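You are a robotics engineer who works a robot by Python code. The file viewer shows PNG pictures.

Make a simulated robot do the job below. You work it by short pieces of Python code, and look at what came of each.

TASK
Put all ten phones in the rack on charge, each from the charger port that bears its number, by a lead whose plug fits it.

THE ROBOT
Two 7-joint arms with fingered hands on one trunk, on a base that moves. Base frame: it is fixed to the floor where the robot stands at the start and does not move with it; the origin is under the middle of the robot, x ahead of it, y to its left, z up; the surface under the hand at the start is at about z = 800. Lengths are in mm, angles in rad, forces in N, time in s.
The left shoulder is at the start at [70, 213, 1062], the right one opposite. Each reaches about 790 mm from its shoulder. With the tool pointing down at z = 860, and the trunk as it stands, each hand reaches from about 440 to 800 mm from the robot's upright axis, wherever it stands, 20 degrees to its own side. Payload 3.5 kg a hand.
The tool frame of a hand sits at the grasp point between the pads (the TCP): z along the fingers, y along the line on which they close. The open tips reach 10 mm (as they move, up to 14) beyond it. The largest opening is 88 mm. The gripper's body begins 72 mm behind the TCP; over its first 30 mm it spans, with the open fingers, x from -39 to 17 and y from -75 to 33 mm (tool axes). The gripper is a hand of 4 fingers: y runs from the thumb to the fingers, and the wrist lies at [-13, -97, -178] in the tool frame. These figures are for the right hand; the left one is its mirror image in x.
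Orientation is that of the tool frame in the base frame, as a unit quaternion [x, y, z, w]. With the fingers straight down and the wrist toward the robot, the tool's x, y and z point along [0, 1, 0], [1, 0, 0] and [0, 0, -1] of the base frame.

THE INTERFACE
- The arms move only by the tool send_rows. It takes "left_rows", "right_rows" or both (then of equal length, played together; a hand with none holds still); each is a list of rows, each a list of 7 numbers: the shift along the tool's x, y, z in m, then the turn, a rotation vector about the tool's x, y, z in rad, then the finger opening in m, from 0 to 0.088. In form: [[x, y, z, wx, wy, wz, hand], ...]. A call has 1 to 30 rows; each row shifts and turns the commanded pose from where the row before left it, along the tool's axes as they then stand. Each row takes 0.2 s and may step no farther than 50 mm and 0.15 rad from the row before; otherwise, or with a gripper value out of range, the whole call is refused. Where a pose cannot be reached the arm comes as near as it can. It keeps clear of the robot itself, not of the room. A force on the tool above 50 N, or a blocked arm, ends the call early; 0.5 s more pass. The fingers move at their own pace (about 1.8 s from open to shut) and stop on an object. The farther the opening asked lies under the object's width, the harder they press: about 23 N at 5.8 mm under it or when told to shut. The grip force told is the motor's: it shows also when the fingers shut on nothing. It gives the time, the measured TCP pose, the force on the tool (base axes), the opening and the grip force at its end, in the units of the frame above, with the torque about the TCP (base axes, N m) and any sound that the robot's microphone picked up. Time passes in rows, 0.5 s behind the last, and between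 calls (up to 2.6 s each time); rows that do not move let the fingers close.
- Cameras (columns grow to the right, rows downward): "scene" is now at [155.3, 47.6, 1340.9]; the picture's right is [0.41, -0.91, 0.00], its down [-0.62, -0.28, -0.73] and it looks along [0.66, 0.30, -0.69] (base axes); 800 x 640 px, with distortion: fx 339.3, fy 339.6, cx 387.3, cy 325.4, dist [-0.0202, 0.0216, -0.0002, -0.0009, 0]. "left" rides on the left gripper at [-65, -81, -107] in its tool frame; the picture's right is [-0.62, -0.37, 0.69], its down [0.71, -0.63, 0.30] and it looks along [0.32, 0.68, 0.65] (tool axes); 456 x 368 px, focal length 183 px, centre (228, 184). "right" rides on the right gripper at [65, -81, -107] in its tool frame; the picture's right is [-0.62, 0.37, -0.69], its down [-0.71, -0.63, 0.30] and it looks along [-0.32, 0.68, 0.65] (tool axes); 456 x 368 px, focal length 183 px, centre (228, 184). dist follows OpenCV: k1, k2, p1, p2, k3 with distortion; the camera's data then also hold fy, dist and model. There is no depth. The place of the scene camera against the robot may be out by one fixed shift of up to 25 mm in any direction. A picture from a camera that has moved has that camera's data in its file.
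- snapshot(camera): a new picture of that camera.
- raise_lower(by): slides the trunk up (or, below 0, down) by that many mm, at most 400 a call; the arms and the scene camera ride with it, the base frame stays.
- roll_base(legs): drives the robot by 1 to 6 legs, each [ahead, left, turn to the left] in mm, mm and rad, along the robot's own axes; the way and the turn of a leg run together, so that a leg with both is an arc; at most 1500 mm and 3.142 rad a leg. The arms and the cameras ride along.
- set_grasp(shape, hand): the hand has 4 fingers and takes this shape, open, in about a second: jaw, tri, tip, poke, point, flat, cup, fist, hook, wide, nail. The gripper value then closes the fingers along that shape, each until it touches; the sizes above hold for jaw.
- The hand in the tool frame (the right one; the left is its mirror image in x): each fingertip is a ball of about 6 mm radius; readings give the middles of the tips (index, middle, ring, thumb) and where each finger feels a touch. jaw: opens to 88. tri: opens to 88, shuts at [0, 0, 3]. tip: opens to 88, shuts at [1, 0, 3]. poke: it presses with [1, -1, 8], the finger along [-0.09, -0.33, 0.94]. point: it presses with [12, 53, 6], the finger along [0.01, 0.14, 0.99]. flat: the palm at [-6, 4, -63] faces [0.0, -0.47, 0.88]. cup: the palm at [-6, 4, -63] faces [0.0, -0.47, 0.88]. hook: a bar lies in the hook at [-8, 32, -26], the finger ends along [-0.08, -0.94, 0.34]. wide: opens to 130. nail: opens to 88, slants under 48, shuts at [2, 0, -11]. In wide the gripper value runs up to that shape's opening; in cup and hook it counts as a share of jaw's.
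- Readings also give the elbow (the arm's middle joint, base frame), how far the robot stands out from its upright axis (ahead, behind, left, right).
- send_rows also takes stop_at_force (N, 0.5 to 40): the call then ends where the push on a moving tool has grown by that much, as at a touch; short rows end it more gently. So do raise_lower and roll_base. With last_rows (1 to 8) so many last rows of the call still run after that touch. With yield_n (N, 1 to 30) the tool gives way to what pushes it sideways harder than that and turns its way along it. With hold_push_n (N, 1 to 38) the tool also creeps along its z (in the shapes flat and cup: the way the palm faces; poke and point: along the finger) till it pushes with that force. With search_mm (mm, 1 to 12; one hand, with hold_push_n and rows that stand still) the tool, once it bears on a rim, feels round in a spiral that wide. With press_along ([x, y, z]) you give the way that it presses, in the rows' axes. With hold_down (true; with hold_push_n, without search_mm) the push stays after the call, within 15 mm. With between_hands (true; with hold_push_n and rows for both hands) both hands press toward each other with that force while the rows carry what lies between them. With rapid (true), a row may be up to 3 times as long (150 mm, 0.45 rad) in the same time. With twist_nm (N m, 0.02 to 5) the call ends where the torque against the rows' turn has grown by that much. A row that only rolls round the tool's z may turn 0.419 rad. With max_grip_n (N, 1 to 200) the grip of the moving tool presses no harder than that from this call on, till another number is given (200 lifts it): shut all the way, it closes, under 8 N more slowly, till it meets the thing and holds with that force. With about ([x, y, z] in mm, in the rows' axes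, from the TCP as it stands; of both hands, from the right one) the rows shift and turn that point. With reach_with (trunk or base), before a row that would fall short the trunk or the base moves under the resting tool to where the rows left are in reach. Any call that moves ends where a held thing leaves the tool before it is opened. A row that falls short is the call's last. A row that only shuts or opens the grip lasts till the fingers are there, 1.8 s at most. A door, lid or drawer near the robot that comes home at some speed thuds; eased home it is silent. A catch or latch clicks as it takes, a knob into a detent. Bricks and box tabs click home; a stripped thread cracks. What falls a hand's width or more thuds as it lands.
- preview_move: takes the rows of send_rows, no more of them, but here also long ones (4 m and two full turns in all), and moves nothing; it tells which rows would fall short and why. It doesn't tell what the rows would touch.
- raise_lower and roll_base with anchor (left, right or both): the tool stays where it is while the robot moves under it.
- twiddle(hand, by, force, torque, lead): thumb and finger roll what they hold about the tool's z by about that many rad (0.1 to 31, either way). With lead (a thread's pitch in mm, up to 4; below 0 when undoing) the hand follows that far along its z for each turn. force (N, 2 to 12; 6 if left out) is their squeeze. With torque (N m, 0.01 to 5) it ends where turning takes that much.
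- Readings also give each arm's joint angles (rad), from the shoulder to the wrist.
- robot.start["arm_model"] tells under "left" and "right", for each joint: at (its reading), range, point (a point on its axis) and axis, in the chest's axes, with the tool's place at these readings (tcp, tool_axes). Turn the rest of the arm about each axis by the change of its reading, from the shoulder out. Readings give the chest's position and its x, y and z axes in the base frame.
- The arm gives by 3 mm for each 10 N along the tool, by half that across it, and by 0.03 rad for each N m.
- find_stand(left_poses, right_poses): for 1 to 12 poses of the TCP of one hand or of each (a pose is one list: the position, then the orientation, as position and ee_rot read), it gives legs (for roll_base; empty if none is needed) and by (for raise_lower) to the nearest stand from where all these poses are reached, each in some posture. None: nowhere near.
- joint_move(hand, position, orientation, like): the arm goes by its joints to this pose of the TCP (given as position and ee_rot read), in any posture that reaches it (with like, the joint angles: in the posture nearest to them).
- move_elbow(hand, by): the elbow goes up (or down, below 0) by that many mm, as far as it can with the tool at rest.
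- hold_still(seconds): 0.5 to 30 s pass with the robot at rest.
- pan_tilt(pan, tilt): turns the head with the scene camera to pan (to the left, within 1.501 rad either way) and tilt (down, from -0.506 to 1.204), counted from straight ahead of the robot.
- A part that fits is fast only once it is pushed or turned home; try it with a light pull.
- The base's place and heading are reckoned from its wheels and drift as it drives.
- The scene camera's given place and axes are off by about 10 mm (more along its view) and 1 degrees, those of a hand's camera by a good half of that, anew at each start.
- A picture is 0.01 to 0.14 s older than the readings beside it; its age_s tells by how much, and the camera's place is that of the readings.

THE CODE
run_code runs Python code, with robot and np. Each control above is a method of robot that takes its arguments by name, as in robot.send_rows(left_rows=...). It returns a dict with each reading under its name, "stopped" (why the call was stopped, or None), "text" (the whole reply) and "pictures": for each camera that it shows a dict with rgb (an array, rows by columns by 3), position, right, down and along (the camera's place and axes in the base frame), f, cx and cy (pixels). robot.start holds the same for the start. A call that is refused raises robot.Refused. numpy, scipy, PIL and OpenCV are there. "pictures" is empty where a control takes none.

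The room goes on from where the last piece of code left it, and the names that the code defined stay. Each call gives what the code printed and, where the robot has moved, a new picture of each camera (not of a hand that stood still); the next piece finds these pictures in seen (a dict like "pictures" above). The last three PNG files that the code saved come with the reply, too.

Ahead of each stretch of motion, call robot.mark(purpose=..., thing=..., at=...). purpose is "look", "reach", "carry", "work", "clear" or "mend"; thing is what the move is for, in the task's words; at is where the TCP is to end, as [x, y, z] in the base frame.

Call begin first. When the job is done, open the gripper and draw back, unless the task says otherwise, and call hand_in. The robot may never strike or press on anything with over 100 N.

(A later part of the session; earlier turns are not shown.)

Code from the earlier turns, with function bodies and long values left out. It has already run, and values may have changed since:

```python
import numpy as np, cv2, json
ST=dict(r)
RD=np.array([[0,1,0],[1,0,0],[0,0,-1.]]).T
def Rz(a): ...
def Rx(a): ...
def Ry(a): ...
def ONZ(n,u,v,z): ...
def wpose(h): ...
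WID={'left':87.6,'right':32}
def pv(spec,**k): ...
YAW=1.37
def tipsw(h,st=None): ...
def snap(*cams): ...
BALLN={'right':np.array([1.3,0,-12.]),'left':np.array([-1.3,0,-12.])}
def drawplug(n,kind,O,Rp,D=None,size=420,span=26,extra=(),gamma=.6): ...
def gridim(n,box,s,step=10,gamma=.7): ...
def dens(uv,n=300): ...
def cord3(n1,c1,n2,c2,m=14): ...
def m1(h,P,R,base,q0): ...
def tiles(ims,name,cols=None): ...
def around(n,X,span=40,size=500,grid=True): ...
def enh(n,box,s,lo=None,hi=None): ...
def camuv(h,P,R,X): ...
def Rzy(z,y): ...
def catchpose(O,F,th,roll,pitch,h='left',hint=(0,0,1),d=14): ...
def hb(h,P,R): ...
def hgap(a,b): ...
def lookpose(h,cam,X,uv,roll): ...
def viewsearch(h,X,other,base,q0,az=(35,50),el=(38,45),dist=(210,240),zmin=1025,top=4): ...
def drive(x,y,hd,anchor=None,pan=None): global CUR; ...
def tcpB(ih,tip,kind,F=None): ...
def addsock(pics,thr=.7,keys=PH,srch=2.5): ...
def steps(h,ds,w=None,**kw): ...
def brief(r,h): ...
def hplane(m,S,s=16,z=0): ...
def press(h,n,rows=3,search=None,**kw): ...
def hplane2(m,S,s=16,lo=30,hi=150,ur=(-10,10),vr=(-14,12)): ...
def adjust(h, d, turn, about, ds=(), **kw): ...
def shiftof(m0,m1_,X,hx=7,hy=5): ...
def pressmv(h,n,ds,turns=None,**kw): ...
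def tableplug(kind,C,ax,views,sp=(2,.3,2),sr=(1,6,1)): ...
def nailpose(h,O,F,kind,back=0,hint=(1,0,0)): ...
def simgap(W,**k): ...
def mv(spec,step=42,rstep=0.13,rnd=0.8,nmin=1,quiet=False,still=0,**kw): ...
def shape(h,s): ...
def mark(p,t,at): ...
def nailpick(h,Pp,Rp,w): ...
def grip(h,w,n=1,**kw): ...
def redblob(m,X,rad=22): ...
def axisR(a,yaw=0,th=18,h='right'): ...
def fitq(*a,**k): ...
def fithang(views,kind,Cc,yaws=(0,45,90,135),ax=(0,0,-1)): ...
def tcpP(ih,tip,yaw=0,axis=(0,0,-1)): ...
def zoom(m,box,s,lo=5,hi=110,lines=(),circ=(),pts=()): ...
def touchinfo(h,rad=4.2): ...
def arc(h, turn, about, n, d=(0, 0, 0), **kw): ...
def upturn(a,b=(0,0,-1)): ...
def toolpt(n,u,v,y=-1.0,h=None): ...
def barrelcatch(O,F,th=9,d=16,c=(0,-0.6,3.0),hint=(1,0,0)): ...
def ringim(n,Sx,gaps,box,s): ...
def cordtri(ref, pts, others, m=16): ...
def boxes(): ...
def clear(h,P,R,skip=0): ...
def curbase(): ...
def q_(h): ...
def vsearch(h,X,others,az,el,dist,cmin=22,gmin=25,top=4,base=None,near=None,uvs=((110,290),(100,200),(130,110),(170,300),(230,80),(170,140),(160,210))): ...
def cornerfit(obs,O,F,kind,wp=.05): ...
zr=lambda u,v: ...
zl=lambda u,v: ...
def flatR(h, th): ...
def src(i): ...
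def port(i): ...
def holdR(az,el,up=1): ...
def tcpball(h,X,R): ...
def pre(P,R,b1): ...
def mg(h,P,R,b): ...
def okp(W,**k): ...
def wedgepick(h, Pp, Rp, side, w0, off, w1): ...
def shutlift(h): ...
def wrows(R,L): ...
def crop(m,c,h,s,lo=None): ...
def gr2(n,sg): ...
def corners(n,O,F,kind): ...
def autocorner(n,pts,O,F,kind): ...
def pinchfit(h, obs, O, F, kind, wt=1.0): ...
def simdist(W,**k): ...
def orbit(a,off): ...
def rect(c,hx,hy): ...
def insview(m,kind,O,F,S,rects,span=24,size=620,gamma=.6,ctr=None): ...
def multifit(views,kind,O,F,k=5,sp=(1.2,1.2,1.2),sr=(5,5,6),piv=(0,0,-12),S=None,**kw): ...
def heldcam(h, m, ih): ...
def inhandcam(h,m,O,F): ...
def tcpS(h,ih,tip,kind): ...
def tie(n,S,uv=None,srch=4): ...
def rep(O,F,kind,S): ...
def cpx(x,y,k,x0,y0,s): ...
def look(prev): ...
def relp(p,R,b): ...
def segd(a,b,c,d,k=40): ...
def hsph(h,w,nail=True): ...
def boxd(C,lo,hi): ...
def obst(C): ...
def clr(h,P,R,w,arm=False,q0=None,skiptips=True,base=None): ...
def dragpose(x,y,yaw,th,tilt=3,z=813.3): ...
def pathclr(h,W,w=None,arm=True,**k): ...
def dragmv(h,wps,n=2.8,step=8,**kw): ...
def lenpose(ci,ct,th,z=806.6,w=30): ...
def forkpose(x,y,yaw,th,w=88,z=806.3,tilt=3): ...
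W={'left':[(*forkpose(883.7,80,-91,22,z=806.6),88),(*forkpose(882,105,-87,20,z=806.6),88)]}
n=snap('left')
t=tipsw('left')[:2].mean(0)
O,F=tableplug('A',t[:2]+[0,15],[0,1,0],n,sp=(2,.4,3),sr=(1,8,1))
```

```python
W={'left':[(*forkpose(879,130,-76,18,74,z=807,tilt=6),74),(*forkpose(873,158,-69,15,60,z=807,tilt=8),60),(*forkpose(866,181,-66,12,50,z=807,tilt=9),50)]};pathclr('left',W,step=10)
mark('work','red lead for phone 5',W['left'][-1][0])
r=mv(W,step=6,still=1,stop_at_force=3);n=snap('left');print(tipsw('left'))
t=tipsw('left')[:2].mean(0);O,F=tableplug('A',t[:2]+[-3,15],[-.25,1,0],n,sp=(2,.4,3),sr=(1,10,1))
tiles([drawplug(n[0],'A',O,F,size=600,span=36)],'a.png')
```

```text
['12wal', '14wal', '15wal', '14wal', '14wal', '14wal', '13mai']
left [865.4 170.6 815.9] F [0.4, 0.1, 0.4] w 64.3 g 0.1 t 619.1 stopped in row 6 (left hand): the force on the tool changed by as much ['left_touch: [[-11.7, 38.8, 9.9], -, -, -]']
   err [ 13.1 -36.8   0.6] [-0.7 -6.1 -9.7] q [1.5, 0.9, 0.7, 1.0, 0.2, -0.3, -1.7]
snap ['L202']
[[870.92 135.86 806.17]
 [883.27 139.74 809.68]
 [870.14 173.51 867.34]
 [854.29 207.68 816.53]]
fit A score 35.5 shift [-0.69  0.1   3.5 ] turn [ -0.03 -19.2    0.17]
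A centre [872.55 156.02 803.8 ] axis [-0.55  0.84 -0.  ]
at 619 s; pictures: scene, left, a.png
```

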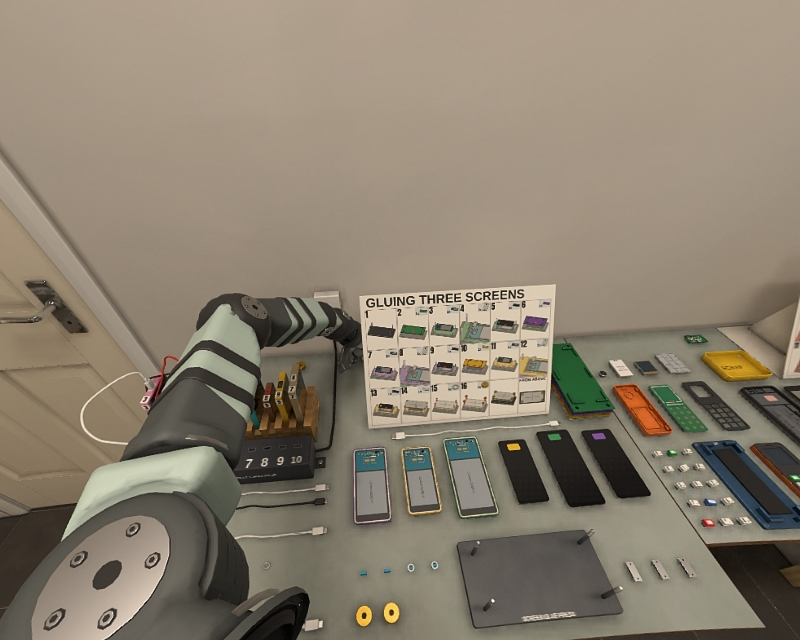

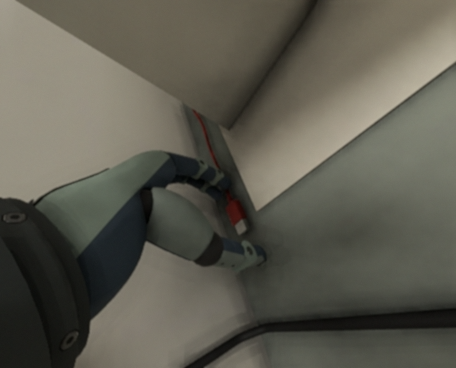

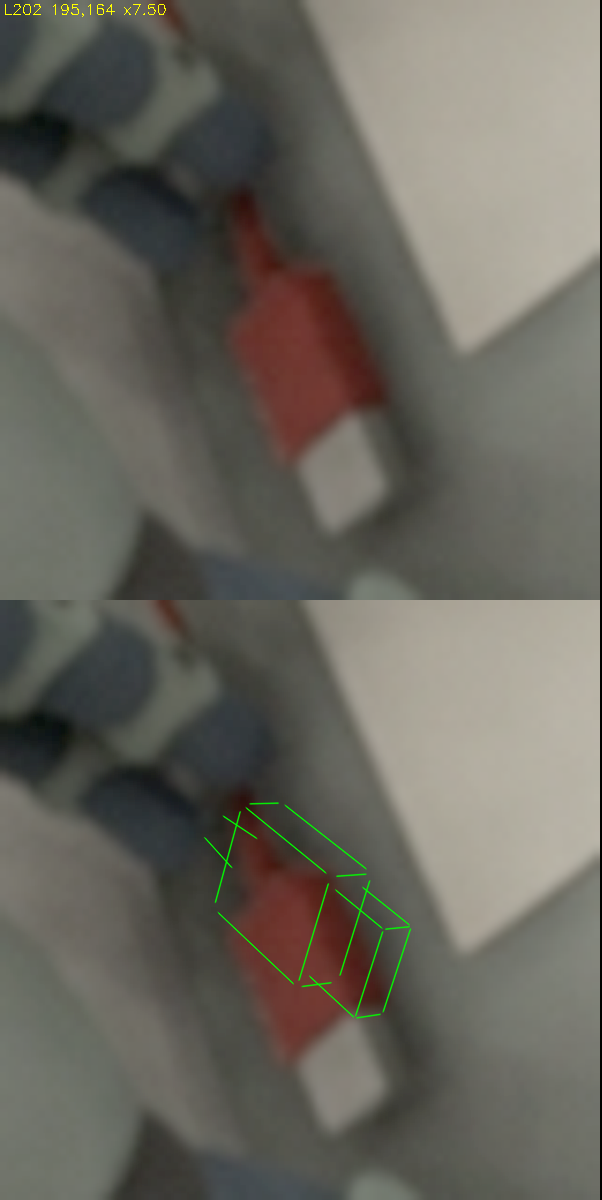

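```python
c=ONZ(n[0],195+300/7.5,164+370/7.5,807.5);print(c);O,F=tableplug('A',c[:2],[-.1,1,0],n,sp=(1.5,.4,1.5),sr=(1,8,1))
print('plate',ONZ(n[0],195+463/7.5,164+357/7.5,801.5),'cord',[ONZ(n[0],u,v,802).round(1) for u,v in((227,190),(218,166),(208,140))])
tiles([drawplug(n[0],'A',O,F,size=500,span=30)],'a.png')
```

```text
[871.37 166.94 807.5 ]
fit A score 55.6 shift [ 1.93 -0.24 -2.5 ] turn [-0.32  3.07 -0.06]
A centre [873.55 164.65 804.14] axis [-0.05  1.   -0.01]
plate [851.78 175.17 801.5 ] cord [array([877.1, 139.3, 802. ]), array([877.4, 109.3, 802. ]), array([878.2,  71. , 802. ])]
at 619 s; pictures: a.png
```

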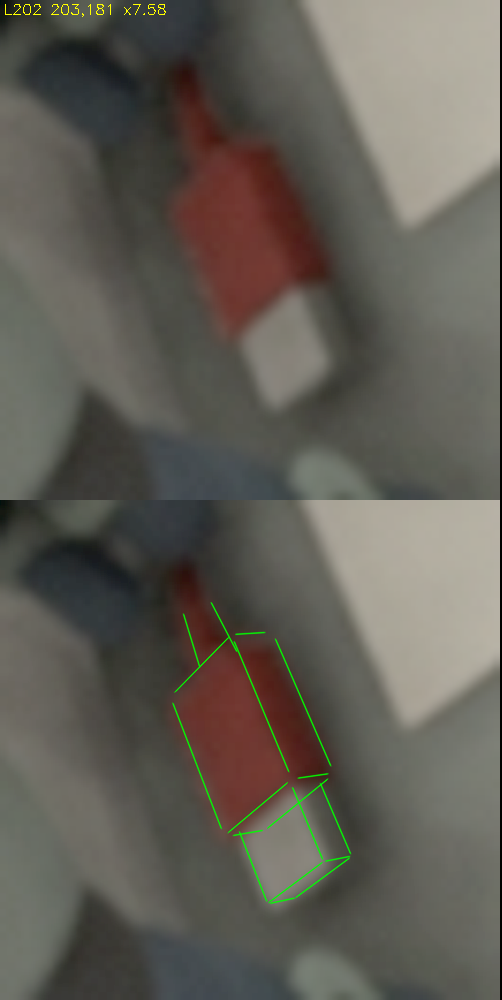

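```python
P,R=wpose('left');T=[(R.T@(t-P)).round(1) for t in tipsw('left')];print(T)
def forkpose(x,y,yaw,th,z=806.6,tilt=8):
    R=Rz(YAW+yaw)@RD@Ry(th)@Rx(tilt);P=np.array([x,y,0.])-R@(T[0]+T[1])/2;P[2]=z-(R@T[0])[2];return P,R
W={'left':[(*forkpose(873.5,151,-74,16),64),(*forkpose(869.5,172,-72,14),64),(*forkpose(864,186,-76,12),64,6),(*forkpose(848,191,-90,10,tilt=9),64)]};pathclr('left',W,step=10)
mark('work','red lead for phone 5',W['left'][-1][0])
r=mv(W,step=6,still=1);n=snap('left');print(tipsw('left'))
t=tipsw('left')[:2].mean(0);O,F=tableplug('A',t[:2]+[7,13],[.5,1,0],n,sp=(2,.4,3),sr=(1,14,1))
tiles([drawplug(n[0],'A',O,F,size=600,span=36)],'a.png')
```

```text
[array([-6.4, 36.1,  4.3]), array([ 7. , 35.9,  4.8]), array([ 21.1,  -6. , -47. ]), array([  0.7, -38. ,   3.6])]
['15wal', '15wal', '16wal', '12mai', '8mai', '8mai', '8mai', '9mai', '9mai']
left [845.  225.6 817.7] F [0.8, 1.1, 0.7] w 66.6 g 0.0 t 623.0  ['left_touch: [[-11.0, 39.5, 10.0], [3.1, 37.2, 6.6], -, -]']
   err [-0.3 -0.3  0.4] [ 0.1 -0.   0.2] q [1.5, 0.9, 0.6, 0.8, 0.1, -0.6, -1.9]
snap ['L203']
[[839.93 189.46 807.56]
 [854.58 188.36 811.03]
 [857.65 224.17 867.98]
 [843.59 264.16 821.05]]
fit A score 28.8 shift [-2.2   0.07  0.05] turn [ 0.01 -5.03 -0.04]
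A centre [852.3  202.94 803.83] axis [0.37 0.93 0.  ]
at 623 s; pictures: scene, left, a.png
```

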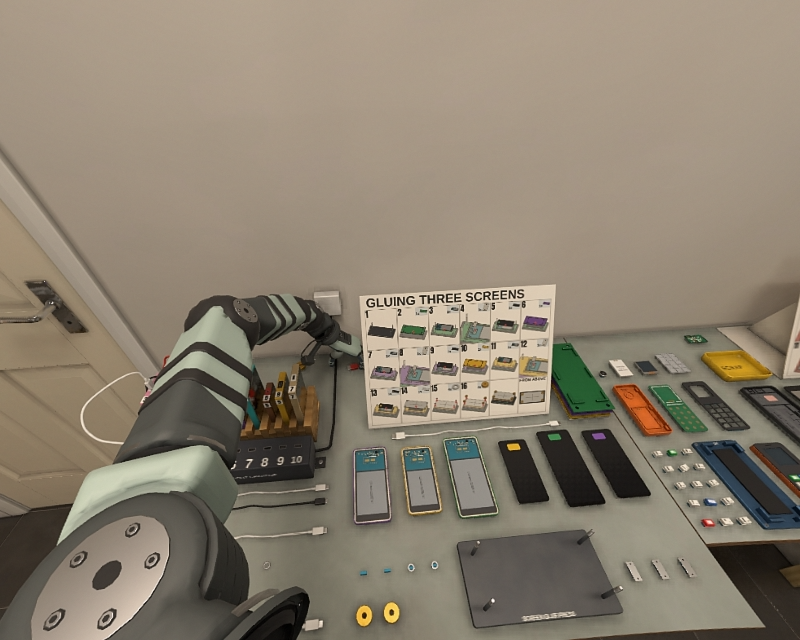

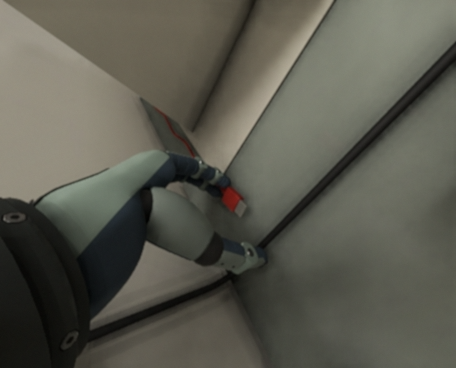

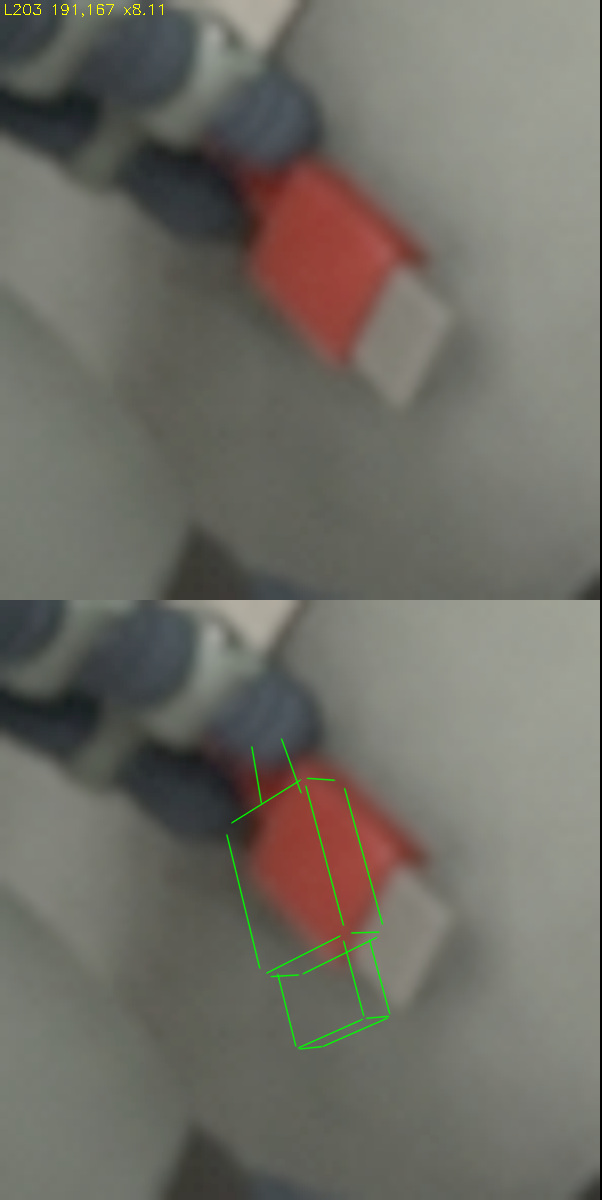

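```python
c=ONZ(n[0],191+325/8.11,167+262/8.11,807.5);print(c);O,F=tableplug('A',c[:2],[-.1,1,0],n,sp=(1.5,.4,1.5),sr=(1,10,1))
print('plate',ONZ(n[0],220.5,181,801.5))
tiles([drawplug(n[0],'A',O,F,size=400,span=30)],'a.png')
C=O-F[:,2]*9.9;ay=np.degrees(np.arctan2(-F[0,2],F[1,2]));print('pinch yaw',ay)
for yaw in(ay-15,ay-8,ay,ay+8,ay+15):
    b=[]
    for ln in(-10,0,5,10,15,20,28):
      for tl in(0,-4):
        R_=Rz(yaw)@RD@Ry(-ln)@Rx(tl);P_=np.r_[C[:2],807.]-R_@BALLN['left'];c=clr('left',P_,R_,26,True);b.append((c[0],ln,tl,c[1],c[2]))
    b.sort(key=lambda t:-t[0]);print(round(yaw),b[:2])
```

```text
[845.46 206.82 807.5 ]
fit A score 56.0 shift [ 1.51 -0.14 -3.19] turn [ 0.2  -2.31 -0.  ]
A centre [847.28 203.79 804.04] axis [-0.14  0.99  0.  ]
plate [848.48 177.85 801.5 ]
pinch yaw 8.017414293860126
-7 [(0, 0, 0, {'wall': (4, 2), 'board': (0, 19), 'mains': (12, 13), 'table': (19, 2)}, 1.04), (-2, -10, -4, {'wall': (6, 2), 'board': (-2, 18), 'wedge': (19, 19), 'table': (21, 2)}, 0.93)]
0 [(4, 0, -4, {'wall': (4, 2), 'board': (4, 19), 'mains': (14, 13)}, 1.0), (3, 0, 0, {'wall': (3, 2), 'board': (7, 19), 'mains': (11, 13), 'table': (19, 2)}, 0.95)]
8 [(5, 5, -4, {'wall': (5, 2), 'board': (9, 19), 'wedge': (18, 19), 'mains': (14, 13)}, 0.96), (5, 10, -4, {'wall': (5, 2), 'board': (6, 19), 'mains': (13, 13), 'table': (21, 10)}, 1.08)]
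16 [(7, 15, -4, {'wall': (7, 2), 'board': (10, 19), 'mains': (14, 12), 'table': (19, 10)}, 1.06), (6, 10, -4, {'wall': (6, 2), 'board': (9, 18), 'wedge': (15, 19), 'mains': (15, 12), 'table': (21, 10)}, 0.94)]
23 [(10, 20, -4, {'wall': (10, 2), 'board': (13, 19), 'mains': (12, 11), 'table': (18, 10)}, 1.04), (9, 15, -4, {'wall': (9, 2), 'board': (9, 18), 'wedge': (15, 19), 'mains': (16, 11), 'table': (19, 10)}, 0.92)]
at 623 s; pictures: a.png
```

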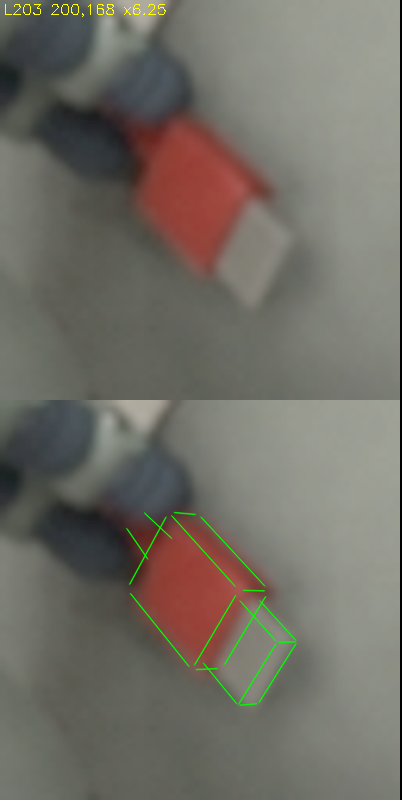

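```python
def hp_(x,y,z,yaw,ln,tl=-3):
    R_=Rz(yaw)@RD@Ry(-ln)@Rx(tl);return np.array([x,y,z],float)-R_@BALLN['left'],R_
for yaw in(-70,-55,-40,-25,-10,2,14):
    b=[]
    for x in(828,836,844,852):
      for y in(208,216,224,232):
        for ln in(-10,0,10,20):
          for tl in(-12,-3,6):
            c=clr('left',*hp_(x,y,826,yaw,ln,tl),30);b.append((c[0]-.08*abs(x-842)-.08*abs(y-212)-.05*abs(tl+3),c[0],x,y,ln,tl))
    b.sort(key=lambda t:-t[0]);print(yaw,[t[1:] for t in b[:4]])
for a in[(841,209,807,15,12),(841,209,807,15,16),(838,209,807,15,12),(838,210,807,20,15)]: print(a,clr('left',*hp_(*a),26,True))
```

```text
-70 [(23, 836, 208, -10, 6), (23, 828, 208, -10, 6), (23, 828, 208, 0, 6), (21, 844, 208, -10, 6)]
-55 [(25, 828, 208, -10, 6), (23, 836, 208, -10, 6), (23, 828, 208, 0, 6), (20, 844, 208, -10, -3)]
-40 [(20, 828, 208, 10, -3), (19, 836, 208, 0, -3), (18, 828, 216, 0, 6), (16, 836, 216, -10, -3)]
-25 [(9, 828, 216, 10, 6), (6, 836, 208, 10, -3), (6, 836, 216, 10, -3), (7, 828, 208, 20, 6)]
-10 [(8, 828, 224, 20, 6), (7, 828, 216, 20, 6), (8, 828, 232, 20, 6), (1, 836, 216, 20, 6)]
2 [(5, 836, 232, 20, 6), (3, 844, 208, 0, 6), (2, 844, 216, 0, 6), (3, 836, 232, -10, 6)]
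14 [(8, 836, 224, 0, 6), (7, 844, 224, 0, -3), (5, 844, 208, 10, 6), (5, 836, 216, 0, 6)]
(841, 209, 807, 15, 12) (7, {'wall': (12, 2), 'board': (7, 19), 'mains': (16, 11), 'table': (20, 10)}, 1.0)
(841, 209, 807, 15, 16) (3, {'wall': (12, 2), 'board': (3, 19), 'mains': (13, 11), 'table': (19, 10)}, 1.1)
(838, 209, 807, 15, 12) (4, {'wall': (15, 2), 'board': (4, 19), 'mains': (16, 11), 'table': (20, 10)}, 1.0)
(838, 210, 807, 20, 15) (7, {'wall': (17, 2), 'board': (7, 19), 'mains': (14, 11), 'table': (19, 10)}, 0.98)
at 623 s; pictures: none, as the robot has not moved
```

```python
yaws=[-70,-55,-40,-28,-16,-6,4,14];S_=[]
for yaw in yaws:
    b=[]
    for x in(830,836,842,848,853):
      for y in(204,211,218,226):
        for ln in(-10,-3,4,12,20,27):
          for tl in(-10,-3,4):
            c=clr('left',*hp_(x,y,819,yaw,ln,tl),24);b.append((min(c[0],12),x,y,ln,tl))
    b=np.array(b,float);S_.append(b[b[:,0]>=b[:,0].max()-5]);print(yaw,b[:,0].max(),len(S_[-1]))
st=np.array([845,218,-10,6.]);en=np.array([847.3,204,13,-4.]);wv=np.array([1,1,1.6,1.6])
cost=((S_[0][:,1:]-st)**2*wv).sum(1)*.02-S_[0][:,0]*3;back=[]
for a,b in zip(S_[:-1],S_[1:]):
    d=((a[:,None,1:]-b[None,:,1:])**2*wv).sum(2)*.02+cost[:,None];back.append(d.argmin(0));cost=d.min(0)-b[:,0]*3
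cost+=((S_[-1][:,1:]-en)**2*wv).sum(1)*.04;i=cost.argmin();path=[S_[-1][i]]
for k in range(len(back)-1,-1,-1): i=back[k][i];path.append(S_[k][i])
path=path[::-1]
for y_,p in zip(yaws,path): print(y_,p,clr('left',*hp_(p[1],p[2],819,y_,p[3],p[4]),24,True))
```

```text
-70 12.0 133
-55 12.0 150
-40 12.0 106
-28 11.0 27
-16 7.0 12
-6 4.0 28
4 7.0 26
14 8.0 48
-70 [ 12. 842. 211. -10.   4.] (15, {'mains': (15, 5)}, 0.96)
-55 [ 12. 836. 211.  -3.   4.] (17, {'wall': (19, 13), 'mains': (17, 5)}, 1.04)
-40 [ 12. 830. 211.   4.   4.] (19, {'wall': (19, 13), 'board': (20, 19), 'mains': (20, 5)}, 1.11)
-28 [ 11. 830. 211.  12.   4.] (11, {'wall': (17, 13), 'board': (13, 19), 'mains': (11, 13)}, 1.11)
-16 [  7. 830. 226.  12.   4.] (7, {'wall': (21, 2), 'board': (9, 19), 'phones': (12, 18), 'mains': (7, 13)}, 1.21)
-6 [  3. 836. 226.  20.   4.] (3, {'wall': (13, 2), 'board': (11, 19), 'phones': (3, 18), 'mains': (4, 12)}, 1.21)
4 [  2. 842. 226.  20.   4.] (2, {'wall': (7, 2), 'board': (2, 19), 'phones': (2, 18), 'mains': (3, 12)}, 1.24)
14 [  6. 848. 211.  12.  -3.] (6, {'wall': (6, 2), 'board': (6, 19), 'mains': (9, 12)}, 1.0)
at 623 s; pictures: none, as the robot has not moved
```

```python
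for a in[(843,197,-66,6),(843,197,-66,0),(836,204,-46,4),(836,204,-46,-3),(830,208,-42,2),(830,208,-42,-4),(830,208,-42,8),(826,207,-38,0)]:
    P_,R_=forkpose(*a);print(a,P_.round(),clr('left',P_,R_,64,True))
for yaw in(-100,-115,-125,-135,-145):
    b=[]
    for ln in(0,-6,-12,-18,-24,-30):
        P_,R_=hp_(819,216,807,yaw,ln,0);c=clr('left',P_,R_,26,True);b.append((c[0],ln,c[1],c[2]))
    b.sort(key=lambda t:-t[0]);print(yaw,b[:2])
```

```text
(843, 197, -66, 6) [827. 228. 817.] (7, {'mains': (7, 4)}, 1.09)
(843, 197, -66, 0) [828. 229. 816.] (7, {'mains': (7, 4)}, 0.94)
(836, 204, -46, 4) [810. 228. 816.] (7, {'mains': (7, 4)}, 1.19)
(836, 204, -46, -3) [811. 229. 816.] (6, {'mains': (6, 4)}, 1.18)
(830, 208, -42, 2) [803. 230. 816.] (7, {'mains': (7, 4)}, 1.13)
(830, 208, -42, -4) [804. 231. 815.] (6, {'mains': (6, 4)}, 1.21)
(830, 208, -42, 8) [802. 230. 817.] (7, {'mains': (7, 4)}, 1.08)
(826, 207, -38, 0) [798. 228. 816.] (7, {'mains': (7, 4)}, 1.1)
-100 [(-2, 0, {'box': (3, 18), 'phones': (21, 19), 'mains': (-2, 5), 'table': (19, 2)}, 0.19), (-2, -6, {'box': (19, 17), 'phones': (11, 19), 'mains': (-2, 5), 'table': (19, 2)}, 0.51)]
-115 [(-1, -12, {'box': (13, 18), 'mains': (-1, 5), 'table': (18, 2)}, 0.36), (-2, -18, {'phones': (19, 19), 'mains': (-2, 5), 'table': (17, 2)}, 0.51)]
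-125 [(0, -18, {'box': (13, 18), 'phones': (19, 22), 'mains': (0, 5), 'table': (17, 2)}, 0.26), (-1, -24, {'phones': (17, 22), 'mains': (-1, 5), 'table': (16, 2)}, 0.42)]
-135 [(2, -24, {'box': (12, 17), 'phones': (16, 22), 'mains': (2, 5), 'table': (16, 2)}, -1.0), (1, -30, {'phones': (9, 22), 'mains': (1, 5), 'table': (15, 2)}, 0.25)]
-145 [(5, -30, {'wall': (13, 18), 'box': (10, 17), 'phones': (14, 22), 'mains': (5, 5), 'table': (15, 2)}, -1.0), (-4, -24, {'wall': (4, 18), 'box': (-4, 18), 'phones': (21, 22), 'mains': (5, 5), 'table': (16, 2)}, -1.0)]
at 623 s; pictures: none, as the robot has not moved
```

```python
W={'left':[(*forkpose(843,195,-68,6,z=807),64),(*forkpose(836,199,-48,4,z=807),64),(*forkpose(828,200.5,-37,3,z=807),64)]};pathclr('left',W,step=10,rstep=.1)
mark('work','red lead for phone 5',W['left'][-1][0])
if okp(W,step=9,rstep=.085):
    r=mv(W,step=9,rstep=.085,still=1);n=snap('left');print(tipsw('left'))
    t=tipsw('left')[:2].mean(0);O,F=tableplug('A',t[:2]+[-12,9],[-.8,.6,0],n,sp=(2,.4,2),sr=(1,10,1))
    tiles([drawplug(n[0],'A',O,F,size=500,span=36)],'a.png')
```

```text
['9mai', '9mai', '8mai', '8mai', '8mai', '7mai', '7mai', '7mai', '8mai', '9mai', '10mai']
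left [799.1 220.3 817.2] F [-0.3, -0.7, 0.3] w 66.6 g 0.0 t 625.9  []
   err [0.  0.2 1.7] [-0.1 -0.3 -0.1] q [1.6, 1.1, 0.8, 1.4, 0.4, 0.1, -1.2]
snap ['L204']
[[825.2  192.73 807.82]
 [833.65 204.62 810.32]
 [809.89 234.98 865.54]
 [767.12 242.76 819.61]]
fit A score 54.2 shift [ 2.61 -0.04 -0.27] turn [-0.01  4.47 -0.12]
A centre [819.21 209.61 803.94] axis [-0.75  0.66 -0.  ]
at 626 s; pictures: scene, left, a.png
```

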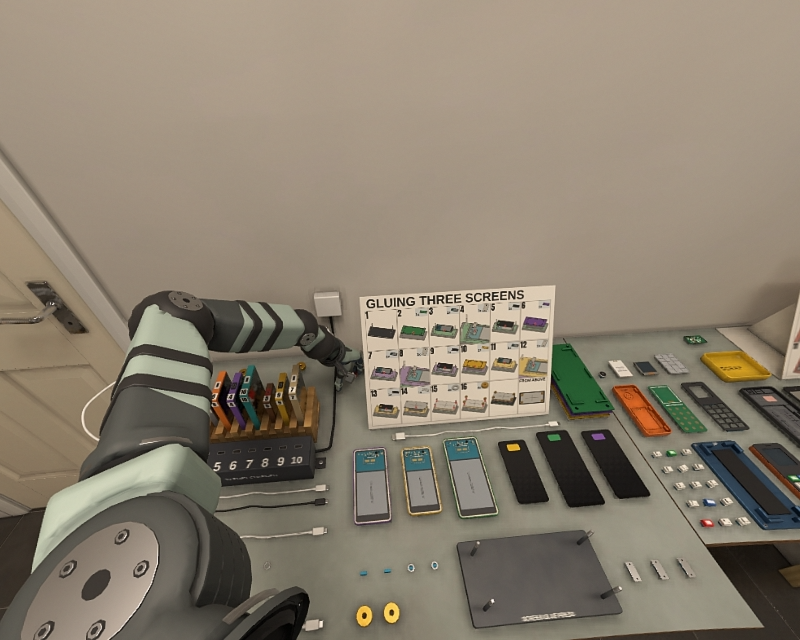

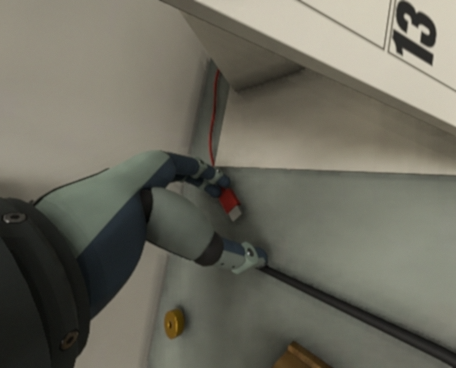

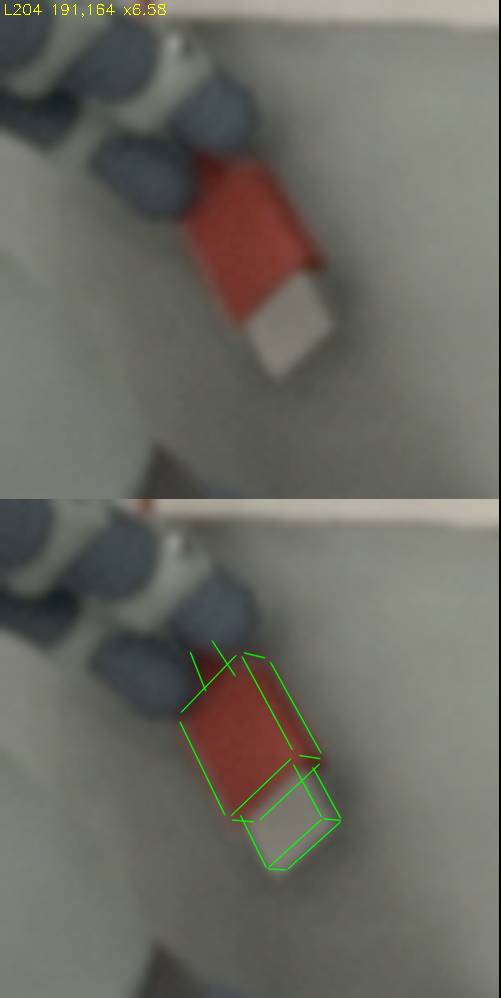

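```python
W={'left':[(*forkpose(821,201.5,-28,2,z=806.5),64),(*forkpose(823,201,-30,2,z=812),64,6),(*forkpose(826,200,-40,3,z=832),64)]};pathclr('left',W,step=10,rstep=.08)
mark('work','red lead for phone 5',W['left'][0][0])
r=mv({'left':W['left'][:1]},step=5,rstep=.06,quiet=True)
mark('reach','red lead for phone 5',hp_(812,210,807,-120,-15,0)[0])
r=mv({'left':W['left'][1:]},step=12,quiet=True)
r=shape('left','nail')
W={'left':[(*hp_(822,208,836,-65,0,2),60),(*hp_(826,208,834,-90,-5,0),40),(*hp_(815,208,829,-120,-16,0),26)]};pathclr('left',W,step=25,rstep=.12)
n=snap('left');O,F=tableplug('A',[811,210],[-.85,.52,0],n,sp=(3,.4,3),sr=(1,12,1))
tiles([drawplug(n[0],'A',O,F,size=500,span=36)],'a.png')
```

```text
['11mai', '13mai', '16mai', '18mai', '23', '29', '33']
['31', '25', '20mai', '15mai', '13mai', '13mai', '12pho', '7pho', '7pho', '9pho', '14pho', '18box', '17box', '16box']
snap ['L205']
fit A score 82.9 shift [ 5.41 -0.03 -1.71] turn [-0.28 12.98 -0.04]
A centre [815.3  213.74 803.93] axis [-0.71  0.7  -0.  ]
at 631 s; pictures: scene, left, a.png
```

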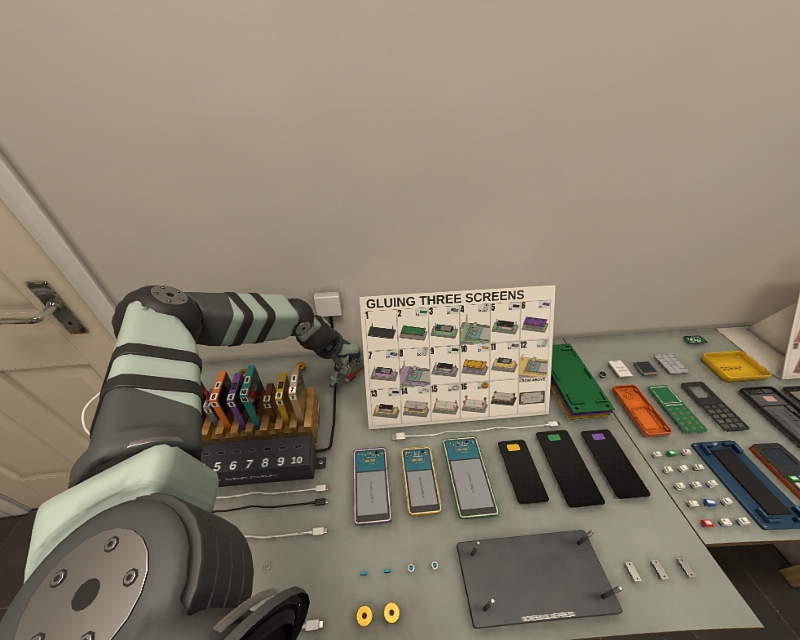

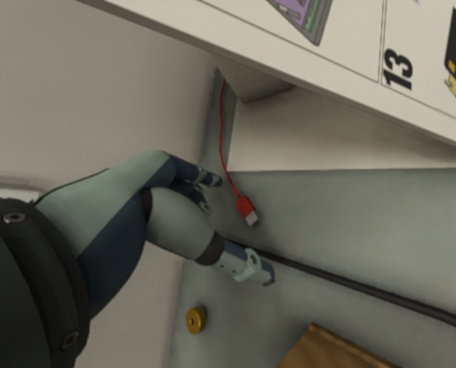

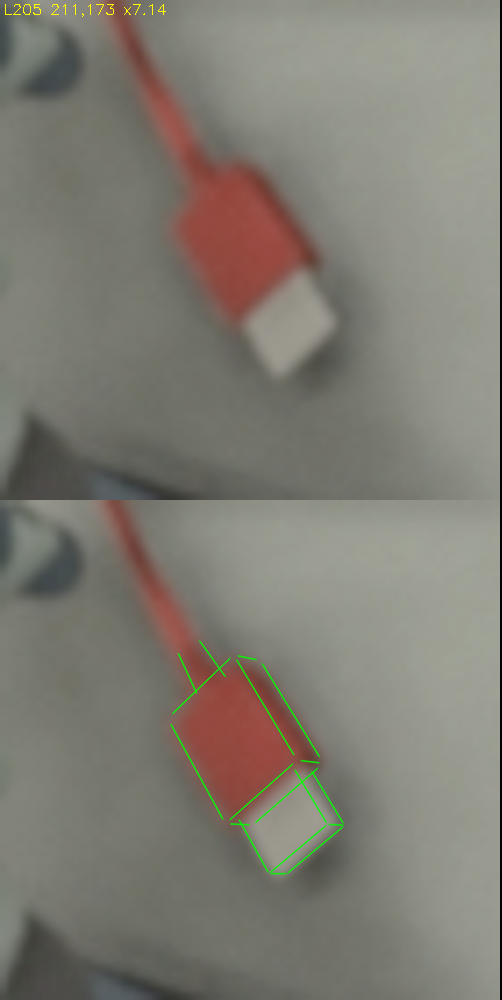

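```python
C=O-F[:,2]*9.9
for yaw in(-120,-125,-130):
    for ln in(-14,-18,-22,-26):
        P_,R_=hp_(C[0],C[1],807,yaw,ln,0);print(yaw,ln,clr('left',P_,R_,24,True))
W={'left':[(*hp_(824,208,838,-62,4,0),60),(*hp_(830,206,838,-88,-2,0),36),(*hp_(823,209,835,-108,-11,0),26),(*hp_(C[0],C[1],827,-125,-20,0),25)]};pathclr('left',W,step=25,rstep=.12);pv(W,step=25,rstep=.12)
```

```text
-120 -14 (2, {'box': (12, 18), 'mains': (2, 5), 'table': (18, 2)}, 0.33)
-120 -18 (1, {'phones': (20, 22), 'mains': (1, 5), 'table': (17, 2)}, 0.45)
-120 -22 (1, {'phones': (16, 19), 'mains': (1, 5), 'table': (16, 2)}, 0.5)
-120 -26 (1, {'phones': (9, 19), 'mains': (1, 5), 'table': (16, 2)}, 0.55)
-125 -14 (3, {'box': (4, 18), 'mains': (3, 5), 'table': (18, 2)}, -1.0)
-125 -18 (2, {'box': (15, 18), 'phones': (19, 22), 'mains': (2, 5), 'table': (17, 2)}, 0.32)
-125 -22 (2, {'phones': (17, 22), 'mains': (2, 5), 'table': (16, 2)}, 0.42)
-125 -26 (2, {'phones': (16, 22), 'mains': (2, 5), 'table': (16, 2)}, 0.46)
-130 -14 (-5, {'wall': (14, 18), 'box': (-5, 18), 'mains': (4, 5), 'table': (18, 2)}, -1.0)
-130 -18 (3, {'box': (6, 18), 'phones': (21, 22), 'mains': (3, 5), 'table': (17, 2)}, -1.0)
-130 -22 (3, {'box': (17, 18), 'phones': (16, 22), 'mains': (3, 5), 'table': (16, 2)}, 0.28)
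-130 -26 (3, {'phones': (13, 22), 'mains': (3, 5), 'table': (16, 2)}, 0.37)
['31', '25', '20mai', '16mai', '15mai', '16mai', '15pho', '14pho', '12box', '13box', '13box', '14box', '16box', '17box', '17box']
15 rows: ['every row is in reach']
at 633 s; pictures: scene
```

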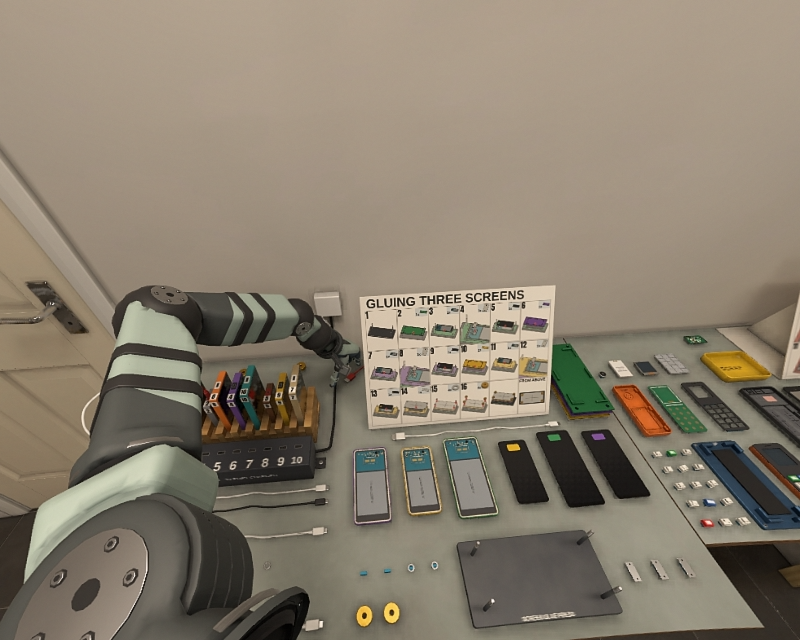

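```python
r=mv(W,step=25,rstep=.12,still=1);n=snap('left');print(tipsw('left')[[0,3]],tipsw('left')[[0,3]].mean(0),ST['left_elbow'])
O,F=tableplug('A',C[:2],F[:,2]*[1,1,0],n,sp=(2,.4,2),sr=(1,5,1))
tiles([drawplug(n[0],'A',O,F,size=500,span=36)],'a.png')
```

```text
left [819.9 210.7 815.9] F [-0.6, -0.3, 0.4] w 25.5 g 0.0 t 639.0  []
   err [ 1.1  0.2 -1.1] [-0.1  0.2  0.2] q [1.3, 0.9, 0.7, 0.6, -0.3, -1.1, -2.2]
snap ['L206']
[[804.97 197.49 825.82]
 [827.27 229.48 825.83]] [816.12 213.49 825.82] [587.8, 348.0, 1136.2]
fit A score 68.6 shift [-0.84 -0.   -1.35] turn [ 0.14 -2.77 -0.01]
A centre [815.67 212.2  803.9 ] axis [-0.75  0.66  0.  ]
at 639 s; pictures: scene, left, a.png
```

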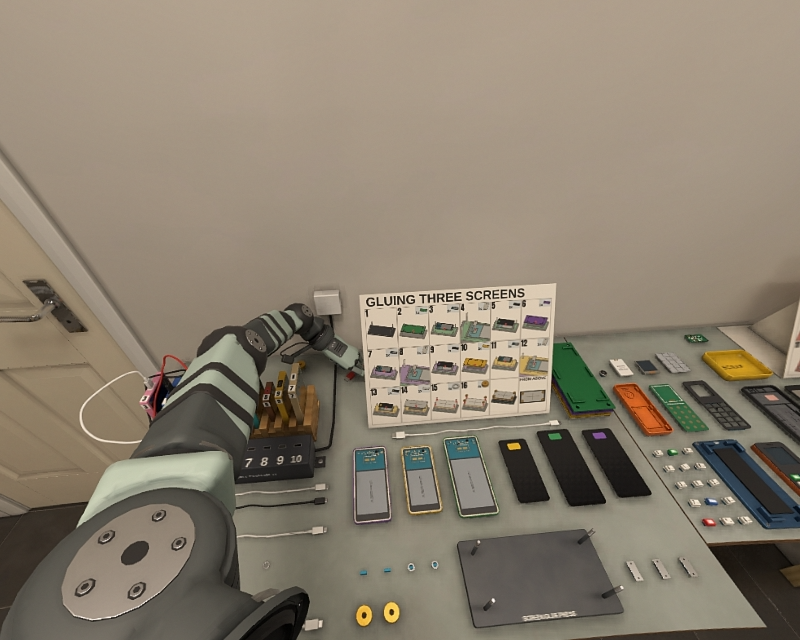

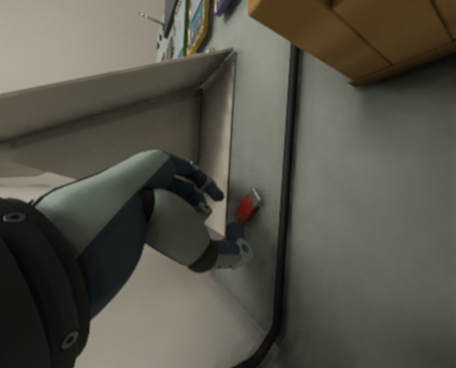

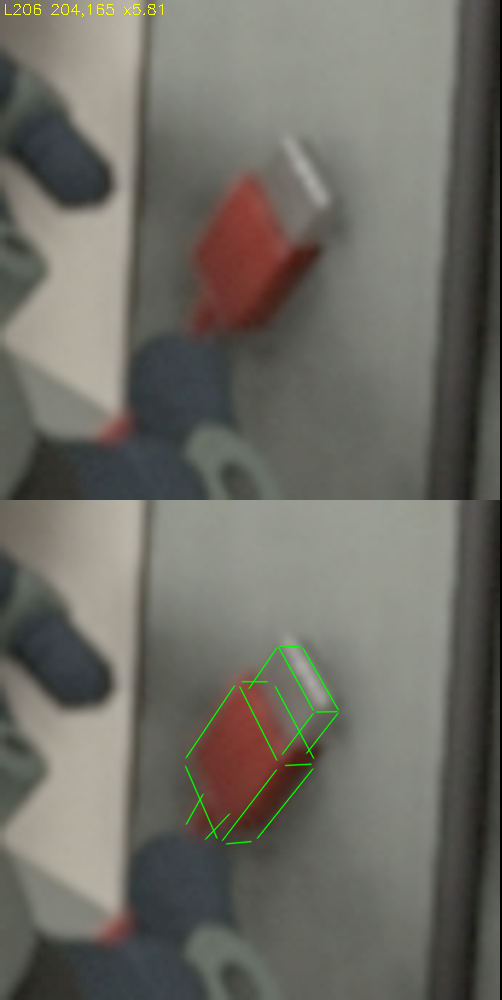

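```python
C=O-F[:,2]*9.9;P,R=wpose('left');off=R.T@(tipsw('left')[[0,3]].mean(0)-P);print(off)
Pp=np.r_[C[:2],810.5]-R@off
r=mv({'left':[(Pp+[0,0,7],R,25),(Pp,R,25,5)]},step=10,quiet=True)
r=press('left',3,rows=6);print(tipsw('left')[[0,3]])
```

```text
[ -0.85  -0.2  -10.85]
left [818.7 209.5 797.6] F [-0.5, -0.3, 3.7] w 25.2 g 0.0 t 641.6  ['left_mean force: [-0.02, 0.24, 1.71]', 'left_touch: [[-4.0, 15.6, -4.2], -, -, -]']
   moved [-0.55 -0.06 -3.25]
[[803.69 197.84 806.86]
 [826.29 228.66 808.29]]
at 642 s; pictures: scene, left
```

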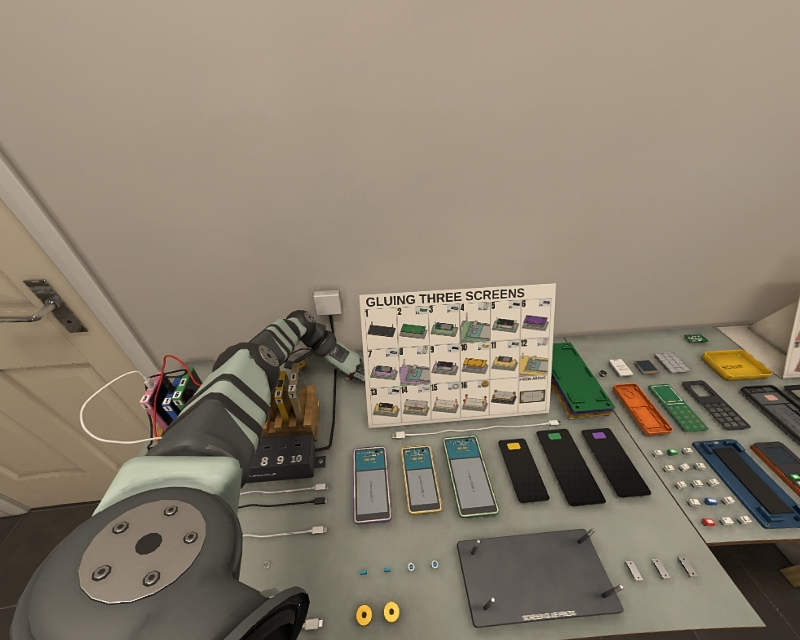

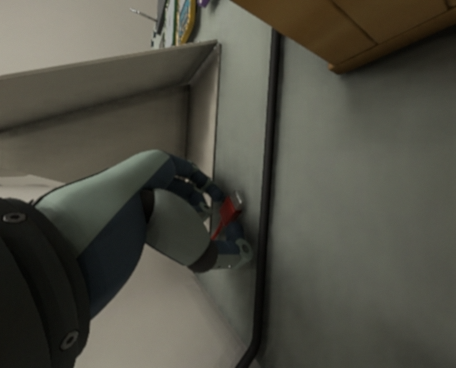

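```python
WID['left']=0;r=press('left',3,rows=5,max_grip_n=5)
r=steps('left',[[0,0,8]]*3);print(ST['left_fingertips']);n=snap('left','scene')
tiles([gridim(n[0],(185,160,285,270),7,10,gamma=.7),around(n[1],np.array([815,210,830.]),70,700,False)],'a.png')
```

```text
left [818.9 209.8 797.6] F [-0.8, -1.0, 3.7] w 13.2 g 5.4 t 643.1  ['left_mean force: [-0.68, -0.88, 2.85]', 'left_touch: [[-3.6, 6.7, -7.8], -, -, [-3.6, -9.3, -12.0]]']
   moved [0.19 0.3  0.  ]
left [821.8 210.3 820.1] F [0.6, 0.6, 0.1] w 12.6 g 3.2 t 644.1  ['left_touch: [[-0.8, 7.0, -8.5], -, -, [-2.3, -8.4, -12.2]]']
   moved [ 2.89  0.46 22.5 ]
[[-1.8, 11.0, -11.1], [6.9, -2.8, -45.5], [21.9, -5.6, -52.3], [-2.4, -13.8, -12.0]]
snap ['L207', 'S144']
at 644 s; pictures: scene, left, a.png
```

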